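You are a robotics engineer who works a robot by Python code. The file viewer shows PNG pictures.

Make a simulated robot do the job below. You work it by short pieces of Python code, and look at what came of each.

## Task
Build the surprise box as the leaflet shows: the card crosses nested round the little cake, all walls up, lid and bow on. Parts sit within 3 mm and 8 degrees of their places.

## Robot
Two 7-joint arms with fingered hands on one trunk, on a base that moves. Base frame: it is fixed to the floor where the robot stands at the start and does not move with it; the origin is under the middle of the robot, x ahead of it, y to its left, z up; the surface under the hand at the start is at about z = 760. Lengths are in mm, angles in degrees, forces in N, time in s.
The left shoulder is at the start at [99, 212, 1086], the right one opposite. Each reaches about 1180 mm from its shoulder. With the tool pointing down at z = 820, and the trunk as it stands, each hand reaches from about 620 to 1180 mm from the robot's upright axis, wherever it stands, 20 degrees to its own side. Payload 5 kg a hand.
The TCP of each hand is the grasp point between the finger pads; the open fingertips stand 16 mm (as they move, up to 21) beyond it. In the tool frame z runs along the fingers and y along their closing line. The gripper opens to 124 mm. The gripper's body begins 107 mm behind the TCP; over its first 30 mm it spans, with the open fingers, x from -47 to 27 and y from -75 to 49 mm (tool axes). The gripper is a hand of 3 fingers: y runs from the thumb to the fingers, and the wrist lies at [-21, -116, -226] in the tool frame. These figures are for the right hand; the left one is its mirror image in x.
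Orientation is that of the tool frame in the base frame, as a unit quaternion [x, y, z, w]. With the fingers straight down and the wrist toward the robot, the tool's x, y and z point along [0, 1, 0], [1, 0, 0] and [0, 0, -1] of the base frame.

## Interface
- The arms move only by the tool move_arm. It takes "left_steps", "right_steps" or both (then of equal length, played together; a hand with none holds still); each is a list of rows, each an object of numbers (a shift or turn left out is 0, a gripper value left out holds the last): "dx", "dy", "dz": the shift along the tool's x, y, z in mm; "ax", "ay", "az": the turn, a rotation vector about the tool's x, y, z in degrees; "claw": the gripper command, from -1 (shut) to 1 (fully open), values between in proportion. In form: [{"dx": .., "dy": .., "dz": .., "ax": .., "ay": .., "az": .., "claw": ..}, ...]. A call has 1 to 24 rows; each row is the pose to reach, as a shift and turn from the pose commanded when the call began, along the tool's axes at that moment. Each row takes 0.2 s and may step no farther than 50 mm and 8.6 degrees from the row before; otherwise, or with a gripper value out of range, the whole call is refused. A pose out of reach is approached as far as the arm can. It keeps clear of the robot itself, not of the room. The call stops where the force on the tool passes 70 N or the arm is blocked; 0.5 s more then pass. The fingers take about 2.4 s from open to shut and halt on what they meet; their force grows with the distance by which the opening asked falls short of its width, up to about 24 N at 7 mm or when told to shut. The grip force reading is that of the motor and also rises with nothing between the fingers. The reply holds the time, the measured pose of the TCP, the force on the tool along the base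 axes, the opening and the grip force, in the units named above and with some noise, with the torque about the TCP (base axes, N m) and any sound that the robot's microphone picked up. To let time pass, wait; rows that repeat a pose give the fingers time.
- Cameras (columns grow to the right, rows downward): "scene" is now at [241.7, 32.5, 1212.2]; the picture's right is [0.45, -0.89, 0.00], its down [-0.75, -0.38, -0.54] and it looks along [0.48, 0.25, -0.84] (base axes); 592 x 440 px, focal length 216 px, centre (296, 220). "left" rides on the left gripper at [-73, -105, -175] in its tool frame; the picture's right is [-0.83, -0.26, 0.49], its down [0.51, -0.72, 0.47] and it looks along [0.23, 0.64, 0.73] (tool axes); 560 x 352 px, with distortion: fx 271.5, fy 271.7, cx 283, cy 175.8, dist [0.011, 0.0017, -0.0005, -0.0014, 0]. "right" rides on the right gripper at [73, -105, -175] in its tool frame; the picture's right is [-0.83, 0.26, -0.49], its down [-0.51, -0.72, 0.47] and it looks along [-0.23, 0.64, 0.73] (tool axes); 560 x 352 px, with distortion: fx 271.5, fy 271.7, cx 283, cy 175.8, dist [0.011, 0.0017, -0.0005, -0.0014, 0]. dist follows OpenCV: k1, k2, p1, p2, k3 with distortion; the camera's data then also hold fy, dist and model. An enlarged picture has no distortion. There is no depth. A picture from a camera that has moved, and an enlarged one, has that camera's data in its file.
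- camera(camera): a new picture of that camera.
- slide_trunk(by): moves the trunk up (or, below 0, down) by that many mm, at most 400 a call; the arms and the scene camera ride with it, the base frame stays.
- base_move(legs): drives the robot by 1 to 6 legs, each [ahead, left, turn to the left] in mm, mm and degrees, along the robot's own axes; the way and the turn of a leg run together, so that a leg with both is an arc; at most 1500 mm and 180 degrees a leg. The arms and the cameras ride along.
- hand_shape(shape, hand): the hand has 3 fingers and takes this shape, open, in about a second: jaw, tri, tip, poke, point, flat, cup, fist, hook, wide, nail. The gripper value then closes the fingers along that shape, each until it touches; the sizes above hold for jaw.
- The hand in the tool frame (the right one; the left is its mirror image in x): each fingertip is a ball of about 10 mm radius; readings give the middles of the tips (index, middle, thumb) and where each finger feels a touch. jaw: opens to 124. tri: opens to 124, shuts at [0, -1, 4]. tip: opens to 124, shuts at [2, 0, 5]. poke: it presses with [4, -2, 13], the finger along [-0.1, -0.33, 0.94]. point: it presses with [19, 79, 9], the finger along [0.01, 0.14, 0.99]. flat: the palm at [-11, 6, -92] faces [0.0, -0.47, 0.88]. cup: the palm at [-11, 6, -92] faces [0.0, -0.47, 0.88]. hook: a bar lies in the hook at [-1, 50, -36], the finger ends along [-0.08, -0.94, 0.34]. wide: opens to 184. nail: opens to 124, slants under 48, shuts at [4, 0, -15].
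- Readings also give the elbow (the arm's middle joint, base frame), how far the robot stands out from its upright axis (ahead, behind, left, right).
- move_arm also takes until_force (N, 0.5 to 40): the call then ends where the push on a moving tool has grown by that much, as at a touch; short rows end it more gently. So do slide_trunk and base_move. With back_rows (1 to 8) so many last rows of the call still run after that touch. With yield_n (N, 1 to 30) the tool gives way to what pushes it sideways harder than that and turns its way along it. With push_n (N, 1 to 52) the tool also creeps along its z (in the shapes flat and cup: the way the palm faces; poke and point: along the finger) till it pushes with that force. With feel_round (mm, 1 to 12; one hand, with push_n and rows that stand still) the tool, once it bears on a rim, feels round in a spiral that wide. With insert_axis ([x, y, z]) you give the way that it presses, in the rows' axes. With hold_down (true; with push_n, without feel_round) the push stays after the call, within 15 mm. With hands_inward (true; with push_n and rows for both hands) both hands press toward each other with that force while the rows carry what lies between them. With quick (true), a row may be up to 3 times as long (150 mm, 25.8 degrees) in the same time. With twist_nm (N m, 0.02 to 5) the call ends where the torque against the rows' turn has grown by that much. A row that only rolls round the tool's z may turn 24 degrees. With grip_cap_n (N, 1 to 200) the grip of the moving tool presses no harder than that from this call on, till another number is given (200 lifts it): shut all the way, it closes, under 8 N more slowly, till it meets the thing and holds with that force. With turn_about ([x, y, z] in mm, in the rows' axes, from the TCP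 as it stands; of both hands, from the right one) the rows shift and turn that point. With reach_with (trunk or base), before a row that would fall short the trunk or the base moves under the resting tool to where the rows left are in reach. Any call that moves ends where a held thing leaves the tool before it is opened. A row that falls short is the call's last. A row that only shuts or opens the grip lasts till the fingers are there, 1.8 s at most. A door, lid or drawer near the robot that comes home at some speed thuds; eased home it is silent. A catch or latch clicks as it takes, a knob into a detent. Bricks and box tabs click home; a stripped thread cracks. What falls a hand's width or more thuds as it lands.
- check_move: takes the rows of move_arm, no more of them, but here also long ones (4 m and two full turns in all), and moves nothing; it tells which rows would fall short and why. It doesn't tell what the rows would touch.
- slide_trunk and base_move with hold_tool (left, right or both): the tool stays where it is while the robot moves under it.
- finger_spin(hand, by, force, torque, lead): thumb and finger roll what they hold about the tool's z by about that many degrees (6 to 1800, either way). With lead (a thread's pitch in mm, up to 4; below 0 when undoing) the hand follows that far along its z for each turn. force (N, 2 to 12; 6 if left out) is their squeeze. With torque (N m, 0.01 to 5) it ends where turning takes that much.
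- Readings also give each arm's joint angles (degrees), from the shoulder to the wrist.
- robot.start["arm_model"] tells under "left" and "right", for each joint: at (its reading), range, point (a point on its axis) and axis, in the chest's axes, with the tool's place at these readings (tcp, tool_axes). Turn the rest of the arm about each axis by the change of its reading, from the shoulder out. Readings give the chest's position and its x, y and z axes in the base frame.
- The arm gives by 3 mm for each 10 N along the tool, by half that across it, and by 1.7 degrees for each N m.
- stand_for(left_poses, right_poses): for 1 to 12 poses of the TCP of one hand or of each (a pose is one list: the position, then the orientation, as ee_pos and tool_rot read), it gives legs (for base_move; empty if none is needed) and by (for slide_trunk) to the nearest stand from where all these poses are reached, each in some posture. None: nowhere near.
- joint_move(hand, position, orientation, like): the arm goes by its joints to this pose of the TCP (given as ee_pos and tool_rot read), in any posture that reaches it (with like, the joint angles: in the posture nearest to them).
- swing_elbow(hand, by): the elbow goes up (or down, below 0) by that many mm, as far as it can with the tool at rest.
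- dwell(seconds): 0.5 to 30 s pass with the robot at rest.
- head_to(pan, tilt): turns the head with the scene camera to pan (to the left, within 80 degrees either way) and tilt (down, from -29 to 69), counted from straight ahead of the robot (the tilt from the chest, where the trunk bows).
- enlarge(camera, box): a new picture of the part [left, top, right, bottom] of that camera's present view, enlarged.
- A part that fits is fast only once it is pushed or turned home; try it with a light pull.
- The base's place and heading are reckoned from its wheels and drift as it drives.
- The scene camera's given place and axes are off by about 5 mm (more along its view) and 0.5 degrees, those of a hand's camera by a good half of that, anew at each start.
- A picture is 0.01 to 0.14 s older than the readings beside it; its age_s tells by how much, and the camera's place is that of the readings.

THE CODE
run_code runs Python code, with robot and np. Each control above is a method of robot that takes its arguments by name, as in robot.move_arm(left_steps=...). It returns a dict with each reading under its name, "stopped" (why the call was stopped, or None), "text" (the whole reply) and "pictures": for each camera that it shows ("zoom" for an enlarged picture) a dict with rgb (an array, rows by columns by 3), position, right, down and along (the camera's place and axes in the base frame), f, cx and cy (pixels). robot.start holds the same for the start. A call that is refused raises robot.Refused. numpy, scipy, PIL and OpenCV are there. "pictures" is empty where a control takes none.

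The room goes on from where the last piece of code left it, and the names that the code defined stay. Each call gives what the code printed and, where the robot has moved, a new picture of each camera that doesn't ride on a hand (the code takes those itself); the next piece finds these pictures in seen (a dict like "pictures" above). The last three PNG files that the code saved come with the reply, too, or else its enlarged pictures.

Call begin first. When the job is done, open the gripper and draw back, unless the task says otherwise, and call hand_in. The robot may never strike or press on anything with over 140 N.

Request:
begin()

```text
The code runs in /workdir/runs/start0.
t: 0.0
left_ee_pos: [626.0, 386.9, 1052.7]
left_tool_rot: [0.707, 0.708, 0.0, -0.001]
left_contact_force: [-0.2, -0.6, -1.2]
left_moment: [0.01, 0.03, 0.01]
left_finger_gap: 123.7
left_grip_force: 0.0
left_shape: jaw
left_fingertips: [[-9.4, 71.6, 3.7], [16.3, 70.8, 4.5], [0.0, -72.2, 1.9]]
left_joint angles: [83.4, 55.8, -4.4, 124.4, 64.6, -114.0, 33.4]
left_elbow: [321.2, 609.2, 926.8]
right_ee_pos: [649.1, -51.3, 991.7]
right_tool_rot: [0.707, 0.707, 0.0, 0.0]
right_contact_force: [0.2, 0.0, -0.5]
right_moment: [-0.02, 0.01, -0.03]
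right_finger_gap: 123.6
right_grip_force: 0.0
right_shape: jaw
right_fingertips: [[9.1, 70.6, 3.7], [-16.0, 72.3, 5.5], [0.6, -72.3, 2.1]]
right_joint angles: [109.1, 33.0, -51.7, 127.3, 54.2, -115.2, 70.6]
right_elbow: [503.8, -448.0, 986.3]
trunk travel left (down, up): [-275.0, 288.0]
robot x, y, heading: [-1.6, 2.3, -0.2]
stands out: [744.0, 297.0, 703.0, 541.0]
chest position: [83.7, 0.7, 1097.5]
chest axes: [[0.8074, 0.0, -0.59], [0.0, 1.0, 0.0], [0.59, 0.0, 0.8074]]
head pan, tilt: [27.0, 57.2]
at 0 s; pictures: scene
```

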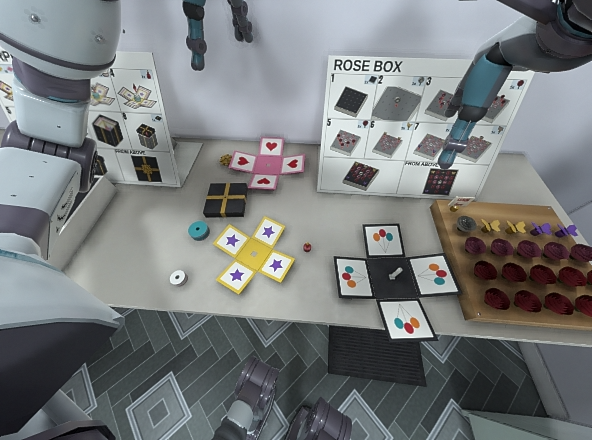

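```python
from PIL import Image
import cv2, json
def save(p,name,scale=1):
    im=Image.fromarray(p['rgb'])
    if scale!=1: im=im.resize((int(im.width*scale),int(im.height*scale)),Image.LANCZOS)
    im.save(name)
print(robot.start.keys())
print(json.dumps(robot.start['arm_model'],default=str)[:3000])
r=robot.camera(camera='left'); save(r['pictures']['left'],'l.png',2)
r=robot.camera(camera='right'); save(r['pictures']['right'],'r.png',2)
r=robot.enlarge(camera='scene',box=[160,120,340,300]); p=r['pictures']['zoom']; save(p,'z.png'); print(p['rgb'].shape, r['text'])
```

```text
dict_keys(['stopped', 'text', 't', 'left_ee_pos', 'left_tool_rot', 'left_contact_force', 'left_moment', 'left_finger_gap', 'left_grip_force', 'left_shape', 'left_fingertips', 'left_joint angles', 'left_elbow', 'right_ee_pos', 'right_tool_rot', 'right_contact_force', 'right_moment', 'right_finger_gap', 'right_grip_force', 'right_shape', 'right_fingertips', 'right_joint angles', 'right_elbow', 'trunk travel left (down, up)', 'robot x, y, heading', 'stands out', 'chest position', 'chest axes', 'head pan, tilt', 'pictures', 'arm_model'])
{"left": {"at": [83.4, 55.8, -4.41, 124.38, 64.6, -114.01, 33.39], "range": [[-66.0, 170.0], [-23.0, 147.0], [-147.0, 147.0], [2.0, 144.0], [-164.0, 164.0], [-115.0, 115.0], [-172.0, 172.0]], "point": [[20.0, 127.9, 0.0], [20.0, 211.7, 0.0], [100.1, 330.4, -9.3], [293.5, 605.9, 4.4], [289.8, 558.5, 142.2], [239.2, 407.5, 396.8], [291.8, 407.5, 380.9]], "axis": [[0.0, -1.0, 0.0], [0.115, 0.0, 0.9934], [-0.5583, -0.8271, 0.0646], [0.8103, -0.5604, -0.1711], [0.1686, 0.5027, -0.8479], [-0.1594, -0.8349, -0.5267], [-0.9571, 0.0, 0.2897]], "slides": [false, false, false, false, false, false, false], "tcp": [465.7, 386.2, 283.1], "tool_axes": [[0.0, 1.0, 0.0], [0.8074, 0.0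, 0.5901], [0.5901, 0.0, -0.8074]]}, "right": {"at": [109.15, 33.02, -51.75, 127.27, 54.24, -115.16, 70.65], "range": [[-66.0, 170.0], [-23.0, 147.0], [-147.0, 147.0], [2.0, 144.0], [-164.0, 164.0], [-115.0, 115.0], [-172.0, 172.0]], "point": [[20.0, -128.0, 0.0], [20.0, -211.7, 0.0], [133.7, -289.9, 39.5], [406.2, -448.8, 157.6], [388.0, -329.3, 239.3], [292.0, -72.9, 362.5], [344.7, -72.9, 346.6]], "axis": [[0.0, -1.0, 0.0], [0.328, 0.0, -0.9447], [0.7921, -0.5449, 0.275], [-0.5762, -0.5192, 0.6312], [-0.3196, 0.854, 0.4106], [0.2736, -0.3317, 0.9028], [0.957, -0.0003, -0.2901]], "slides": [false, false, false, false, false, false, false], "tcp": [518.5, -51.6, 248.7], "tool_axes": [[0.0003, 1.0, 0.0002], [0.8076, -0.0004, 0.5897], [0.5897, 0.0, -0.8076]]}}
(440, 592, 3) 2.44 times; it has an f, cx and cy of its own
at 0 s; pictures: l.png, r.png, z.png
```

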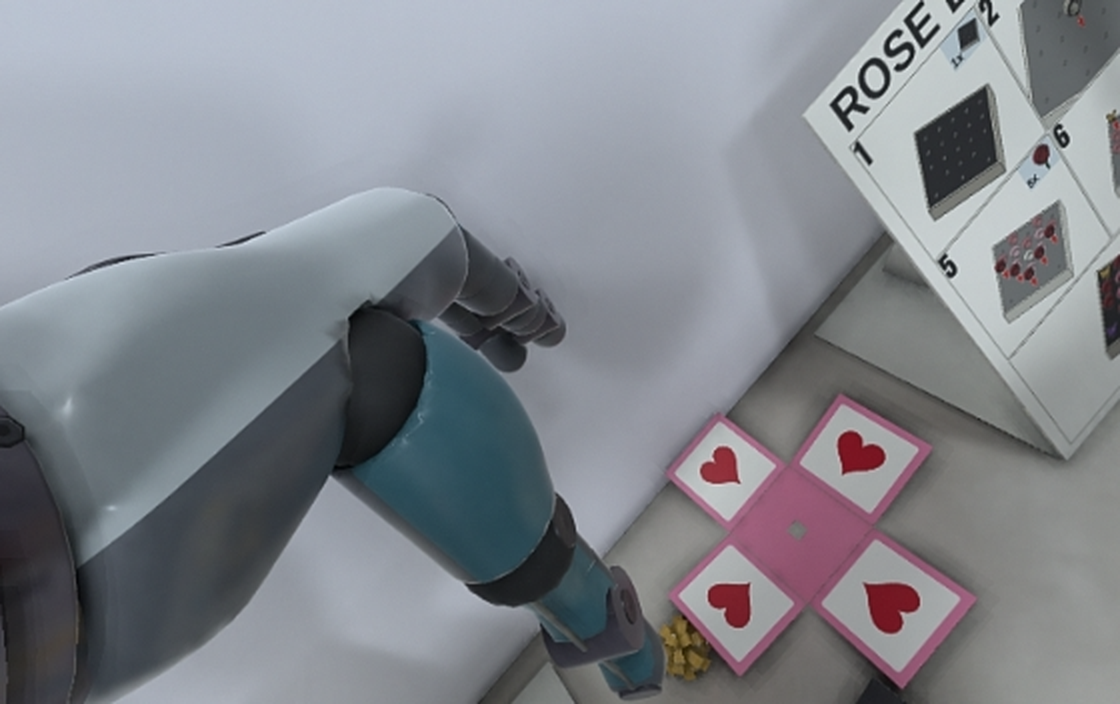

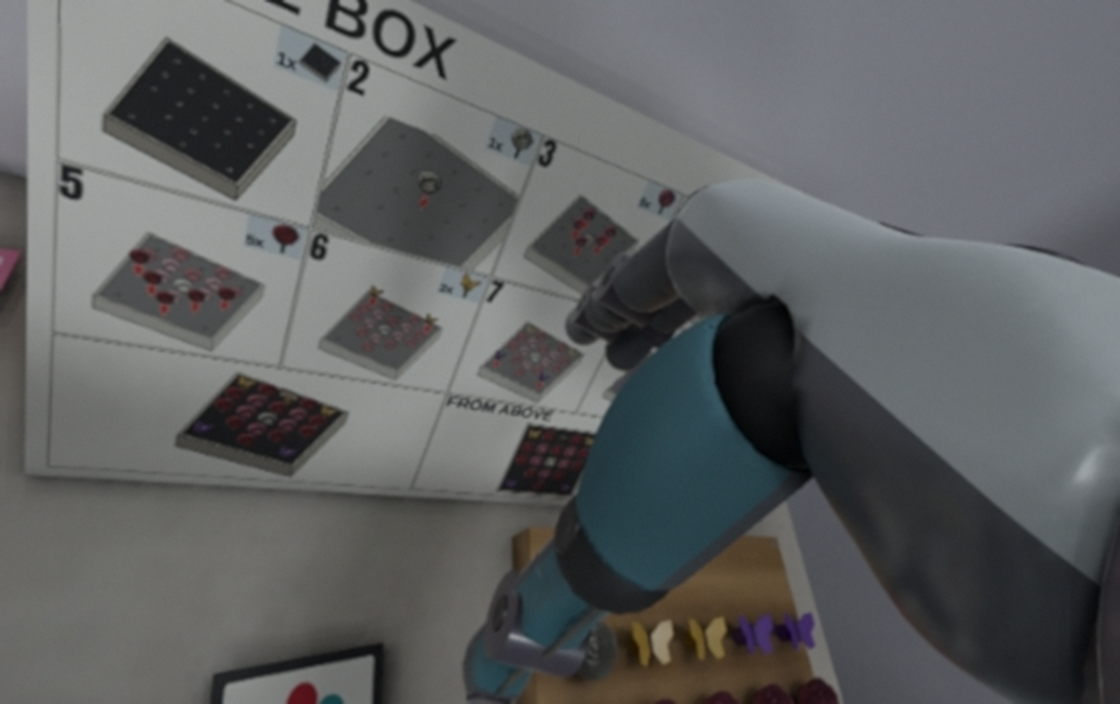

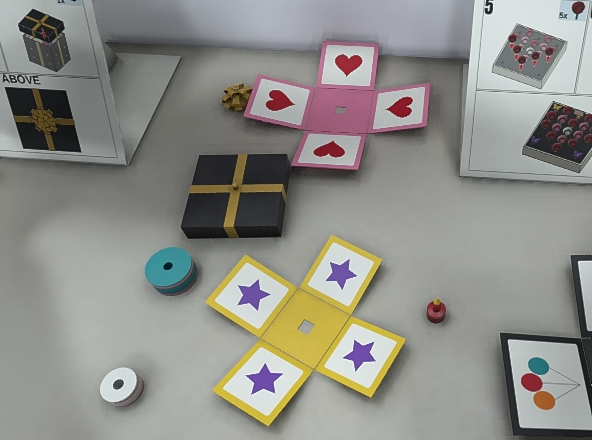

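```python
from scipy.spatial.transform import Rotation as Rot
np.set_printoptions(precision=2,suppress=True)
def ray(p,u,v):
    x=(u-p['cx'])/p['f']; y=(v-p['cy'])/p.get('fy',p['f'])
    if 'dist' in p and p['dist'] is not None:
        K=np.array([[p['f'],0,p['cx']],[0,p.get('fy',p['f']),p['cy']],[0,0,1]])
        x,y=cv2.undistortPoints(np.array([[[u,v]]],float),K,np.array(p['dist'],float))[0,0]
    d=np.array(p['along'])+x*np.array(p['right'])+y*np.array(p['down'])
    return np.array(p['position'],float),d/np.linalg.norm(d)
def hit(p,u,v,z=760):
    o,d=ray(p,u,v); return o+d*(z-o[2])/d[2]
def proj(p,P):
    P=np.atleast_2d(np.array(P,float))-np.array(p['position'])
    c=np.stack([P@np.array(p['right']),P@np.array(p['down']),P@np.array(p['along'])],1)
    K=np.array([[p['f'],0,p['cx']],[0,p.get('fy',p['f']),p['cy']],[0,0,1]])
    dist=np.array(p['dist'],float) if p.get('dist') is not None else np.zeros(5)
    return cv2.projectPoints(c,np.zeros(3),np.zeros(3),K,dist)[0][:,0]
s=robot.start['pictures']['scene']
print({k:v for k,v in s.items() if k!='rgb'})
for n,uv in dict(black=(392,277),yellow=(253,254),pink=(268,164),lid=(227,200),teal=(198,231),white=(178,278),candle=(307,248),bow=(225,160),leafBR=(180,187),edgeL=(125,308),edgeR=(590,343),backL=(200,142),backR=(520,152),roseBL=(318,192),roseBR=(480,198),tray=(465,320),tray2=(432,200)).items():
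    print(n,hit(s,*uv))
r=robot.enlarge(camera='scene',box=[60,45,220,195]); save(r['pictures']['zoom'],'z.png',2)
r=robot.enlarge(camera='scene',box=[325,215,470,345]); save(r['pictures']['zoom'],'z2.png',2)
```

```text
{'position': array([ 241.7,   32.5, 1212.2]), 'right': array([ 0.45, -0.89,  0.  ]), 'down': array([-0.75, -0.38, -0.54]), 'along': array([ 0.48,  0.25, -0.84]), 'f': 216.5, 'cx': 296.0, 'cy': 220.0, 'age_s': 0.122}
black [465.5  -82.38 760.  ]
yellow [375.93 209.74 760.  ]
pink [640.36 329.24 760.  ]
lid [474.55 355.67 760.  ]
teal [366.22 360.51 760.  ]
white [257.54 321.15 760.  ]
candle [444.67 107.56 760.  ]
bow [596.17 454.05 760.  ]
leafBR [452.6  498.58 760.  ]
edgeL [164.81 371.17 760.  ]
edgeR [ 506.86 -432.57  760.  ]
backL [627.81 577.75 760.  ]
backR [1042.47 -342.64  760.  ]
roseBL [608.79 152.56 760.  ]
roseBR [ 785.31 -239.6   760.  ]
tray [ 445.2  -227.02  760.  ]
tray2 [ 720.36 -126.9   760.  ]
at 0 s; pictures: z.png, z2.png
```

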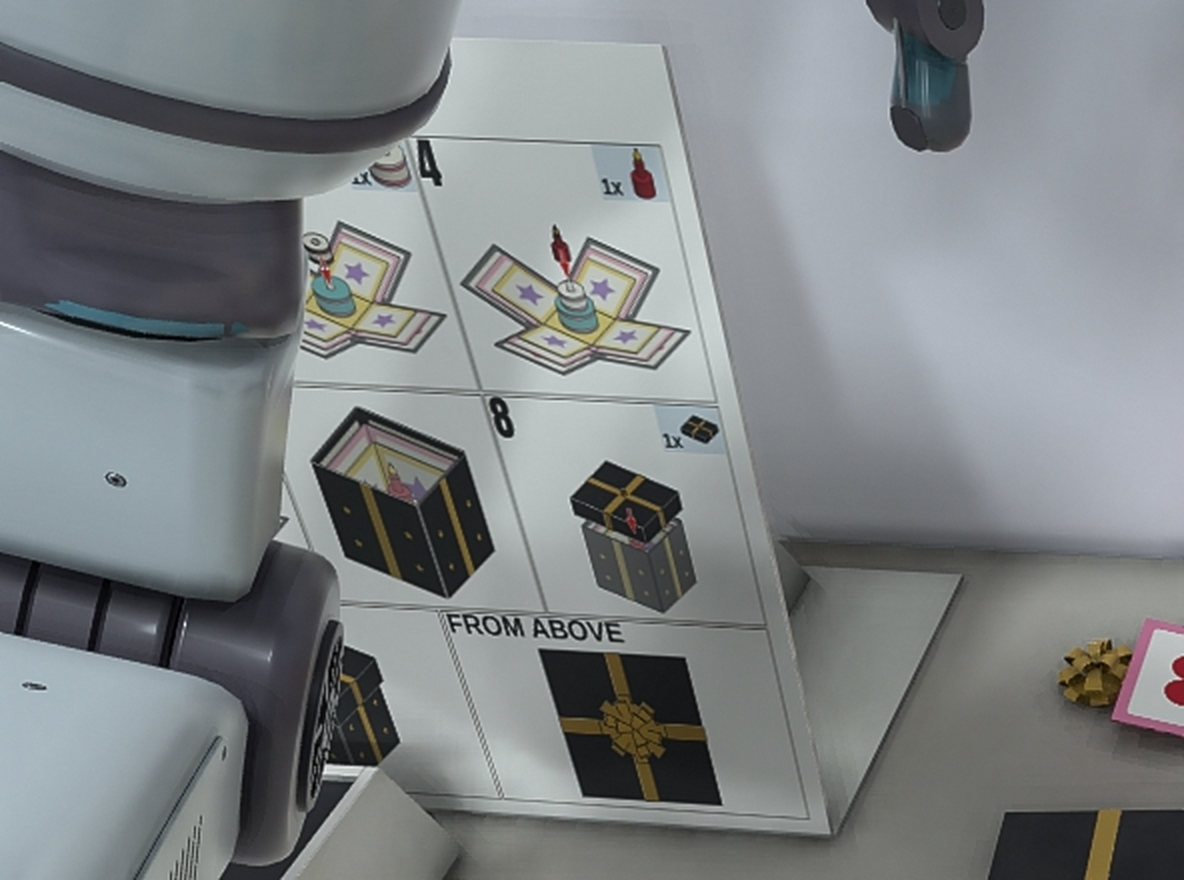

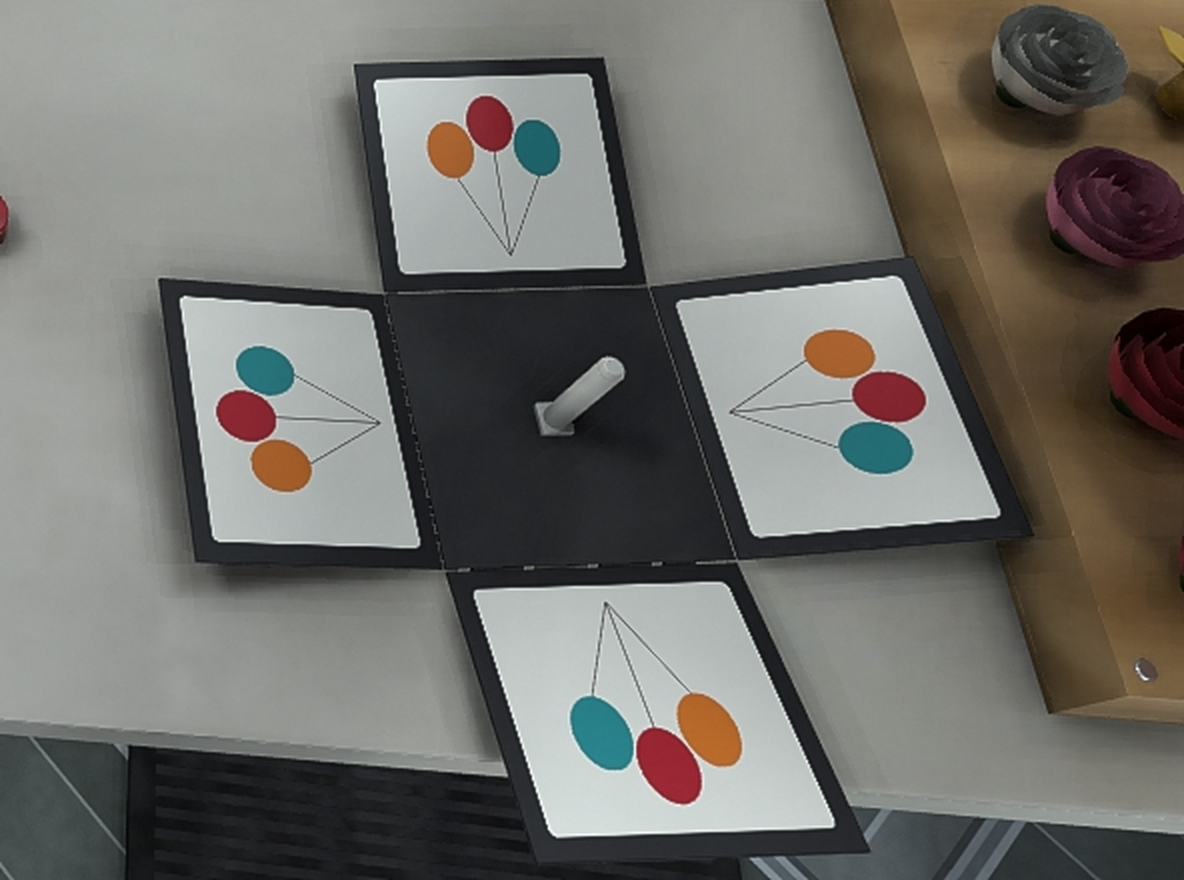

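```python
ims=[]
for pan,tilt in [(78,50),(-75,55),(-20,55)]:
    r=robot.head_to(pan=pan,tilt=tilt)
    p=robot.camera(camera='scene')['pictures']['scene']
    save(p,f'h{pan}.png',2)
print(r['text'])
```

```text
t: 6.0
left_ee_pos: [626.0, 386.9, 1052.7]
left_tool_rot: [0.707, 0.708, 0.0, -0.001]
left_contact_force: [-0.3, -0.9, 0.0]
left_moment: [0.0, 0.02, -0.01]
left_finger_gap: 123.7
left_grip_force: 0.0
left_shape: jaw
left_fingertips: [[-9.4, 71.6, 3.7], [16.3, 70.8, 4.5], [0.0, -72.2, 1.9]]
left_joint angles: [83.4, 55.8, -4.4, 124.4, 64.6, -114.0, 33.4]
left_elbow: [321.2, 609.2, 926.8]
right_ee_pos: [649.1, -51.3, 991.7]
right_tool_rot: [0.707, 0.707, 0.0, 0.0]
right_contact_force: [0.4, 0.8, -0.5]
right_moment: [-0.02, -0.01, 0.02]
right_finger_gap: 123.7
right_grip_force: 0.0
right_shape: jaw
right_fingertips: [[9.1, 70.6, 3.7], [-16.0, 72.3, 5.5], [0.6, -72.3, 2.1]]
right_joint angles: [109.1, 33.0, -51.7, 127.3, 54.2, -115.2, 70.6]
right_elbow: [503.8, -448.0, 986.3]
trunk travel left (down, up): [-275.0, 288.0]
robot x, y, heading: [-1.6, 2.3, -0.2]
stands out: [744.0, 297.0, 703.0, 540.0]
chest position: [83.7, 0.7, 1097.5]
chest axes: [[0.8074, 0.0, -0.59], [0.0, 1.0, 0.0], [0.59, 0.0, 0.8074]]
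head pan, tilt: [-20.0, 55.1]
at 6 s; pictures: scene, h78.png, h-75.png, h-20.png
```

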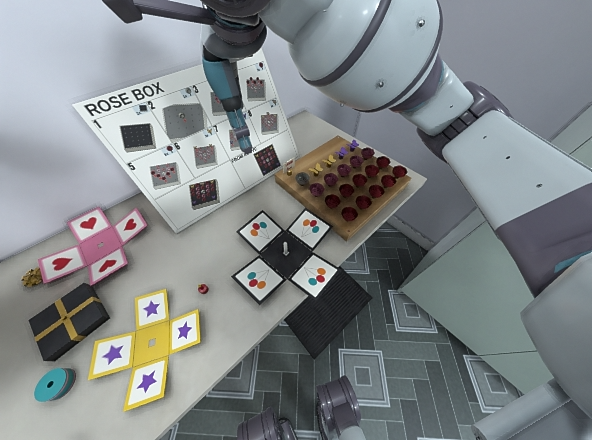

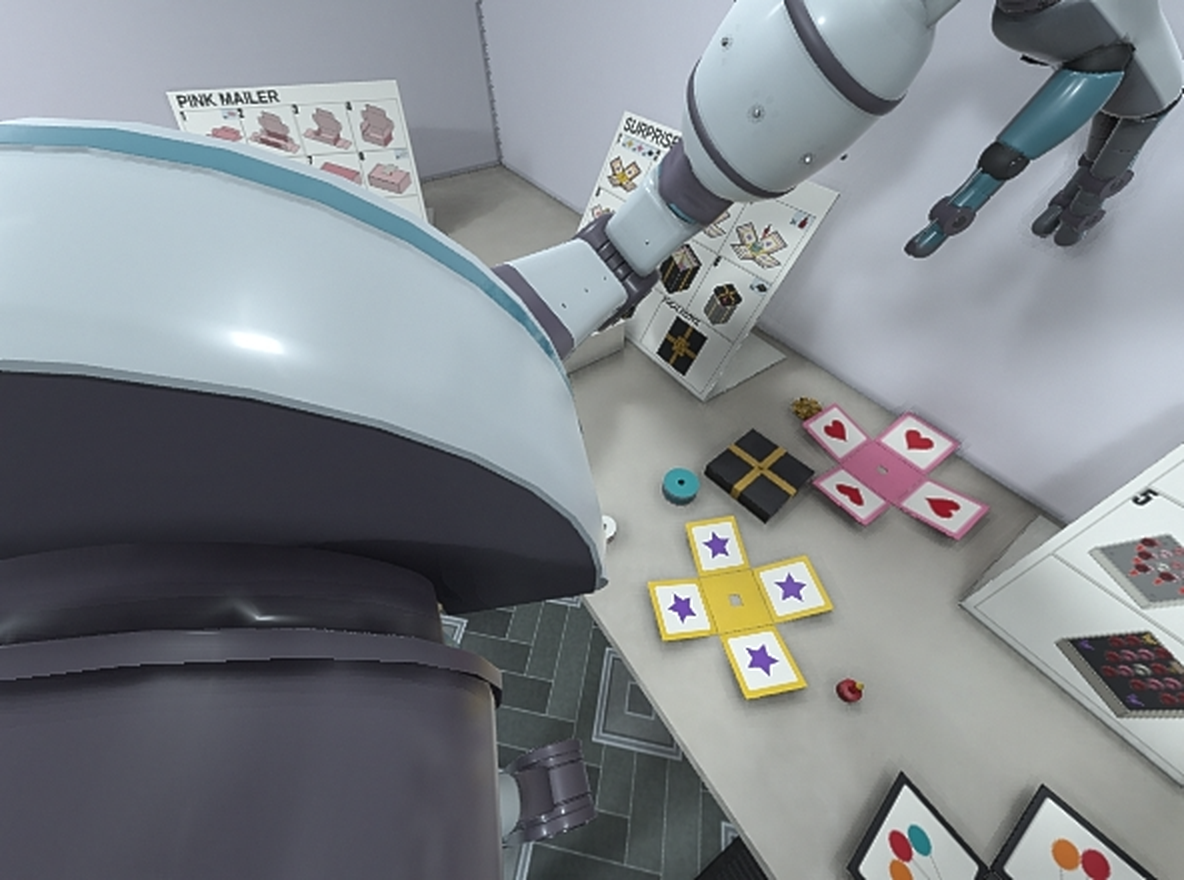

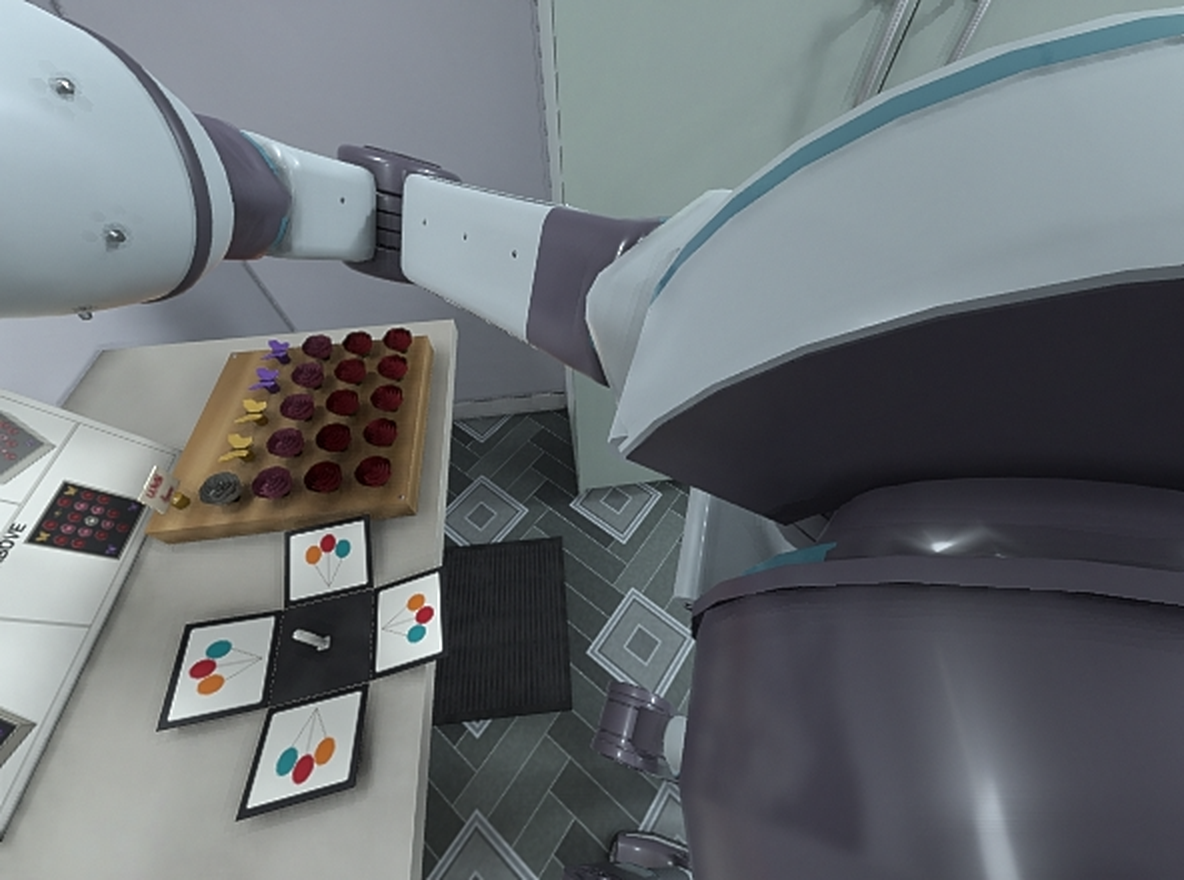

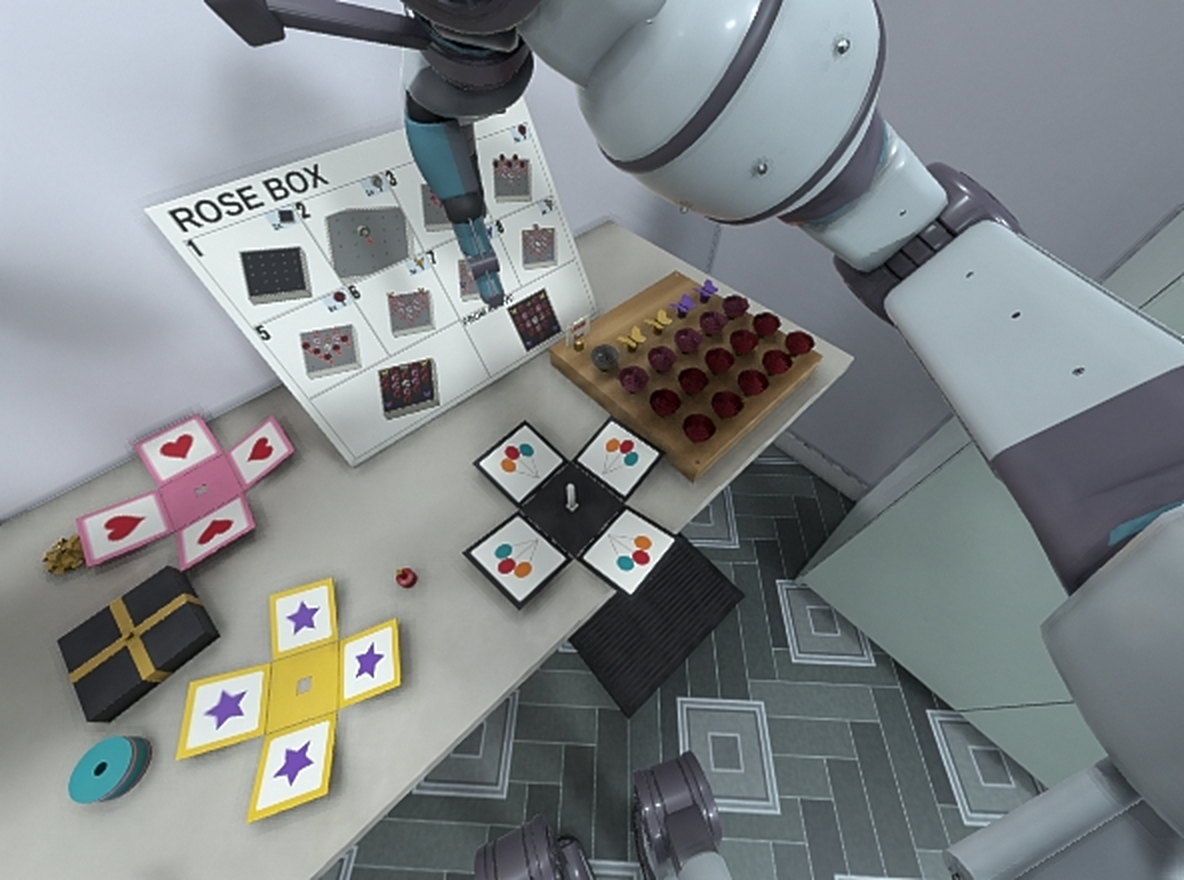

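```python
print(hit(p,803/2,582/2,0), hit(p,1050/2,790/2,0), hit(p,860/2,503/2,0))
print('table corner',hit(p,853/2,358/2),hit(p,610/2,222/2))
r=robot.head_to(pan=-80,tilt=20); p1=robot.camera(camera='scene')['pictures']['scene']; save(p1,'a.png',2)
r=robot.head_to(pan=80,tilt=20); p2=robot.camera(camera='scene')['pictures']['scene']; save(p2,'b.png',2)
r=robot.head_to(pan=50,tilt=35)
```

```text
[ 390.73 -702.35    0.  ] [-175.11 -937.64    0.  ] [  535.98 -1015.75     0.  ]
table corner [ 553.07 -546.28  760.  ] [1027.35 -346.44  760.  ]
at 12 s; pictures: scene, a.png, b.png
```

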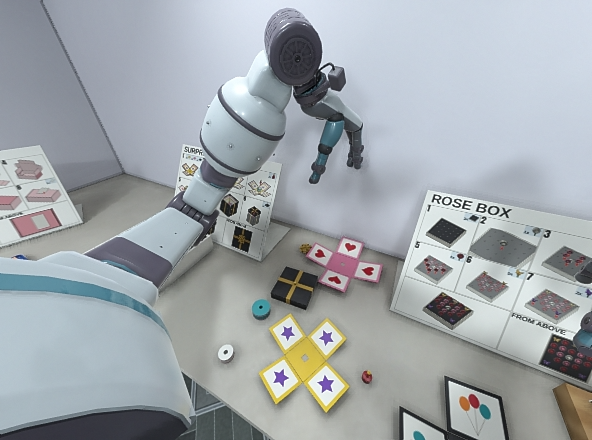

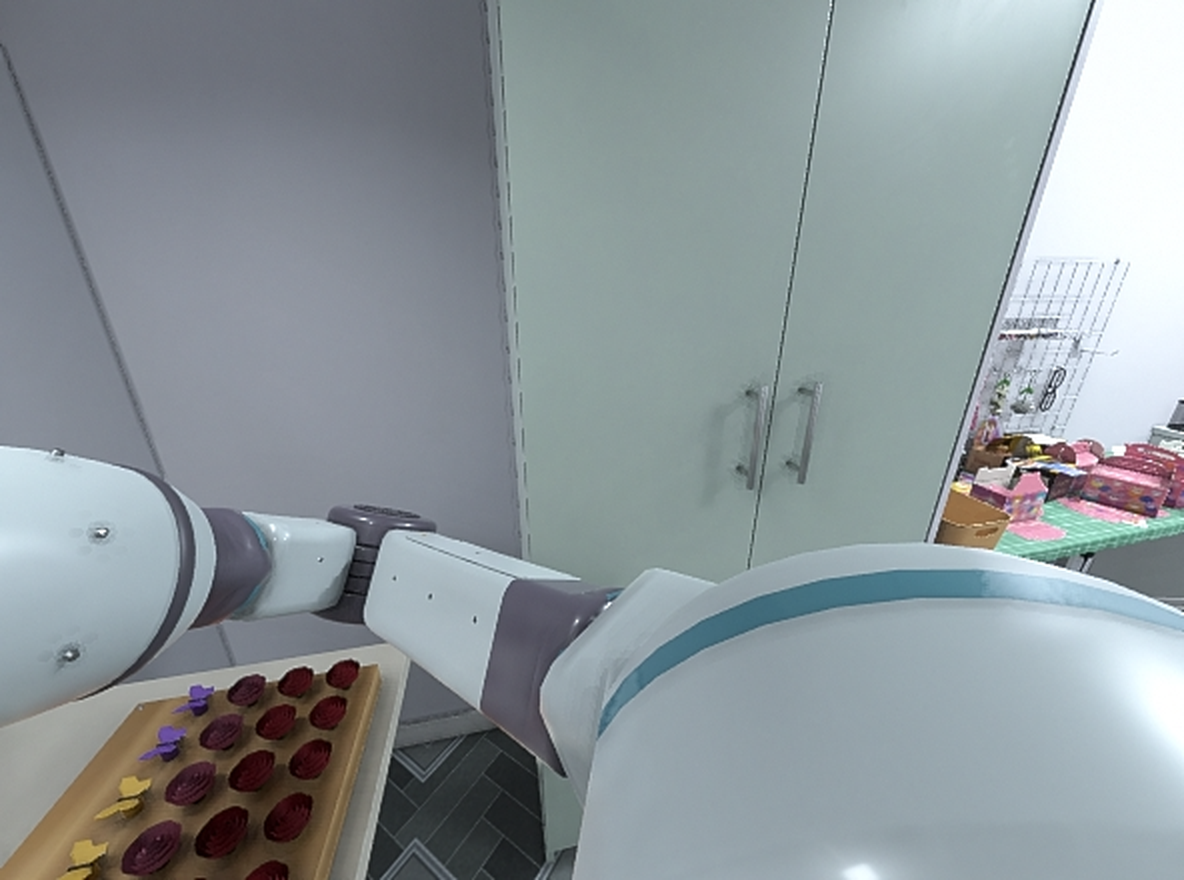

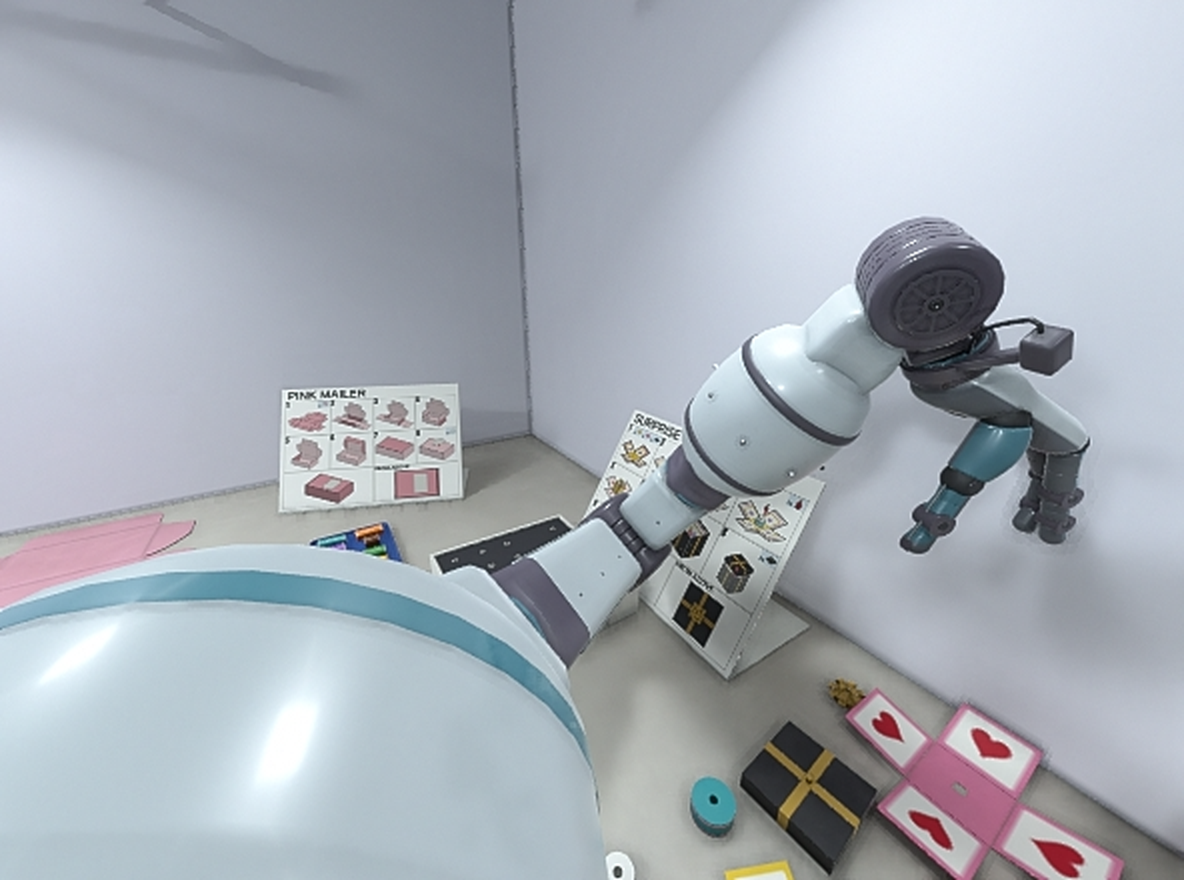

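```python
print(hit(p2,278/2,513/2),hit(p2,467/2,497/2),hit(p2,530/2,435/2),hit(p2,0,535/2))
r=robot.slide_trunk(by=100); print(r['text'])
r=robot.base_move(legs=[[-230,-98,0]]); print(r['text'])
r=robot.head_to(pan=50,tilt=30)
```

```text
[-377.13 1109.92  760.  ] [  53.57 1116.29  760.  ] [ 230.21 1568.35  760.  ] [-918.35 1109.24  760.  ]
t: 13.7
left_ee_pos: [627.4, 385.8, 1151.0]
left_tool_rot: [0.707, 0.708, 0.0, 0.001]
left_contact_force: [0.6, -0.8, 0.3]
left_moment: [0.0, 0.02, 0.0]
left_finger_gap: 123.7
left_grip_force: 0.0
left_shape: jaw
left_fingertips: [[-9.4, 71.6, 3.7], [16.3, 70.8, 4.5], [0.0, -72.2, 1.9]]
left_joint angles: [82.3, 60.5, -11.6, 122.1, 67.2, -108.1, 35.1]
left_elbow: [291.5, 626.3, 1059.6]
right_ee_pos: [648.6, -52.4, 1091.1]
right_tool_rot: [0.707, 0.707, -0.001, -0.001]
right_contact_force: [0.4, -0.1, 0.3]
right_moment: [0.0, 0.02, -0.01]
right_finger_gap: 123.7
right_grip_force: 0.0
right_shape: jaw
right_fingertips: [[9.1, 70.6, 3.7], [-16.0, 72.3, 5.5], [0.6, -72.3, 2.1]]
right_joint angles: [103.7, 32.1, -50.7, 124.9, 53.0, -115.0, 68.2]
right_elbow: [490.3, -439.8, 1076.0]
trunk travel left (down, up): [-375.0, 188.0]
robot x, y, heading: [-1.6, 2.3, -0.2]
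stands out: [744.0, 278.0, 722.0, 534.0]
chest position: [65.5, 0.1, 1192.4]
chest axes: [[0.8552, -0.0001, -0.5183], [0.0, 1.0, -0.0001], [0.5183, 0.0001, 0.8552]]
head pan, tilt: [49.9, 35.1]
t: 16.2
left_ee_pos: [396.2, 285.1, 1151.3]
left_tool_rot: [0.707, 0.707, 0.0, 0.001]
left_contact_force: [-0.3, -0.1, -0.5]
left_moment: [-0.01, 0.02, -0.01]
left_finger_gap: 123.7
left_grip_force: 0.1
left_shape: jaw
left_fingertips: [[-9.4, 71.6, 3.7], [16.3, 70.8, 4.5], [0.0, -72.2, 1.9]]
left_joint angles: [82.4, 60.5, -11.6, 122.1, 67.2, -108.1, 35.1]
left_elbow: [61.1, 524.0, 1056.2]
right_ee_pos: [417.7, -152.6, 1092.5]
right_tool_rot: [0.708, 0.707, -0.001, -0.001]
right_contact_force: [0.2, -0.5, -1.0]
right_moment: [0.01, 0.07, 0.0]
right_finger_gap: 123.7
right_grip_force: 0.0
right_shape: jaw
right_fingertips: [[9.1, 70.6, 3.7], [-16.0, 72.3, 5.5], [0.6, -72.3, 2.1]]
right_joint angles: [103.8, 32.1, -50.6, 124.8, 53.0, -115.0, 68.2]
right_elbow: [259.4, -544.7, 1077.3]
trunk travel left (down, up): [-375.0, 188.0]
robot x, y, heading: [-233.4, -98.8, 0.1]
stands out: [745.0, 278.0, 721.0, 534.0]
chest position: [-163.7, -99.9, 1191.7]
chest axes: [[0.8551, -0.0006, -0.5185], [0.0006, 1.0, -0.0002], [0.5185, -0.0001, 0.8551]]
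head pan, tilt: [49.9, 35.1]
at 17 s; pictures: scene
```

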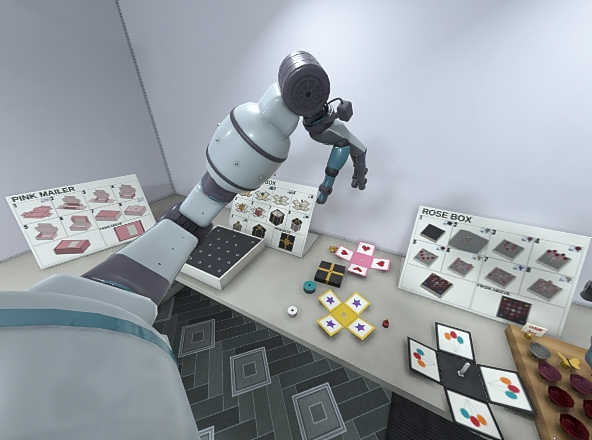

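```python
r=robot.base_move(legs=[[0,0,23]]); print(r['text'])
r=robot.head_to(pan=25,tilt=30)
p=robot.camera(camera='scene')['pictures']['scene']
c=proj(p,[[370,690,880]])[0]; print(c)
r=robot.enlarge(camera='scene',box=[int(c[0]-66),int(c[1]-50),int(c[0]+66),int(c[1]+50)]); save(r['pictures']['zoom'],'z.png',2)
```

```text
t: 19.0
left_ee_pos: [196.7, 497.0, 1152.0]
left_tool_rot: [0.555, 0.832, 0.0, 0.002]
left_contact_force: [0.3, 0.9, 0.2]
left_moment: [-0.02, 0.02, -0.01]
left_finger_gap: 123.7
left_grip_force: 0.1
left_shape: jaw
left_fingertips: [[-9.4, 71.6, 3.7], [16.3, 70.8, 4.5], [0.0, -72.2, 1.9]]
left_joint angles: [82.4, 60.5, -11.6, 122.1, 67.2, -108.1, 35.2]
left_elbow: [-202.0, 592.4, 1053.7]
right_ee_pos: [387.3, 101.0, 1093.2]
right_tool_rot: [0.554, 0.833, 0.0, 0.0]
right_contact_force: [-0.6, -0.5, -0.3]
right_moment: [0.01, -0.01, -0.01]
right_finger_gap: 123.7
right_grip_force: 0.1
right_shape: jaw
right_fingertips: [[9.1, 70.6, 3.7], [-16.0, 72.3, 5.5], [0.6, -72.3, 2.1]]
right_joint angles: [103.8, 32.1, -50.6, 124.8, 53.0, -115.1, 68.1]
right_elbow: [392.8, -320.4, 1076.7]
trunk travel left (down, up): [-375.0, 188.0]
robot x, y, heading: [-228.9, -97.6, 23.0]
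stands out: [744.0, 278.0, 720.0, 535.0]
chest position: [-170.6, -76.2, 1191.4]
chest axes: [[0.7887, 0.3306, -0.5183], [-0.3862, 0.9224, 0.0008], [0.4783, 0.1995, 0.8552]]
head pan, tilt: [49.9, 30.1]
[259.41 227.42]
at 20 s; pictures: scene, z.png
```

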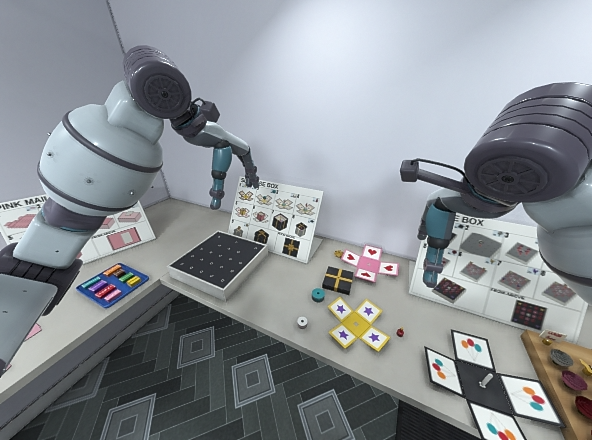

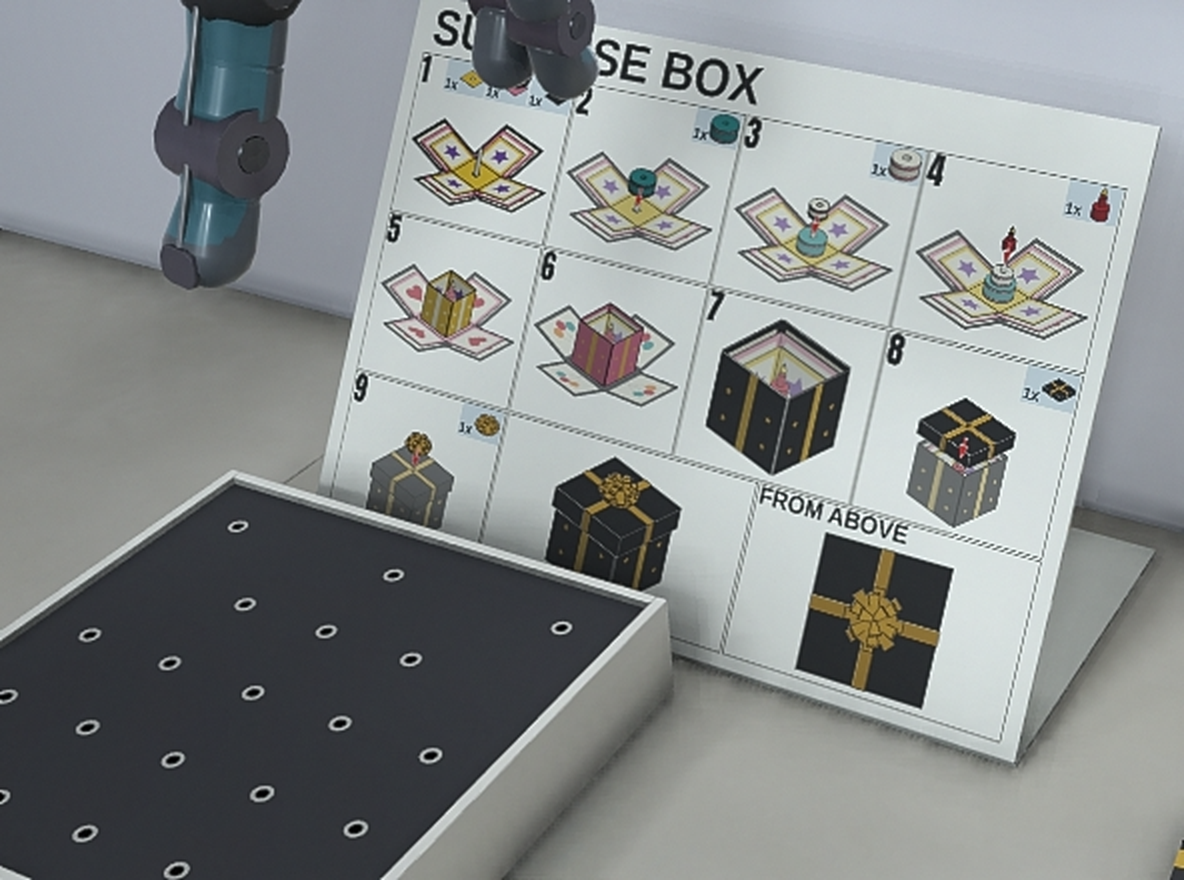

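```python
r=robot.camera(camera='left'); pl=r['pictures']['left']; save(pl,'l.png',2)
c=proj(pl,[[370,690,900]])[0]; print(c)
r=robot.enlarge(camera='scene',box=[228,182,294,232]); save(r['pictures']['zoom'],'z.png',2)
r=robot.enlarge(camera='scene',box=[260,184,326,234]); save(r['pictures']['zoom'],'z2.png',2)
```

```text
[267.82 200.51]
at 20 s; pictures: l.png, z.png, z2.png
```

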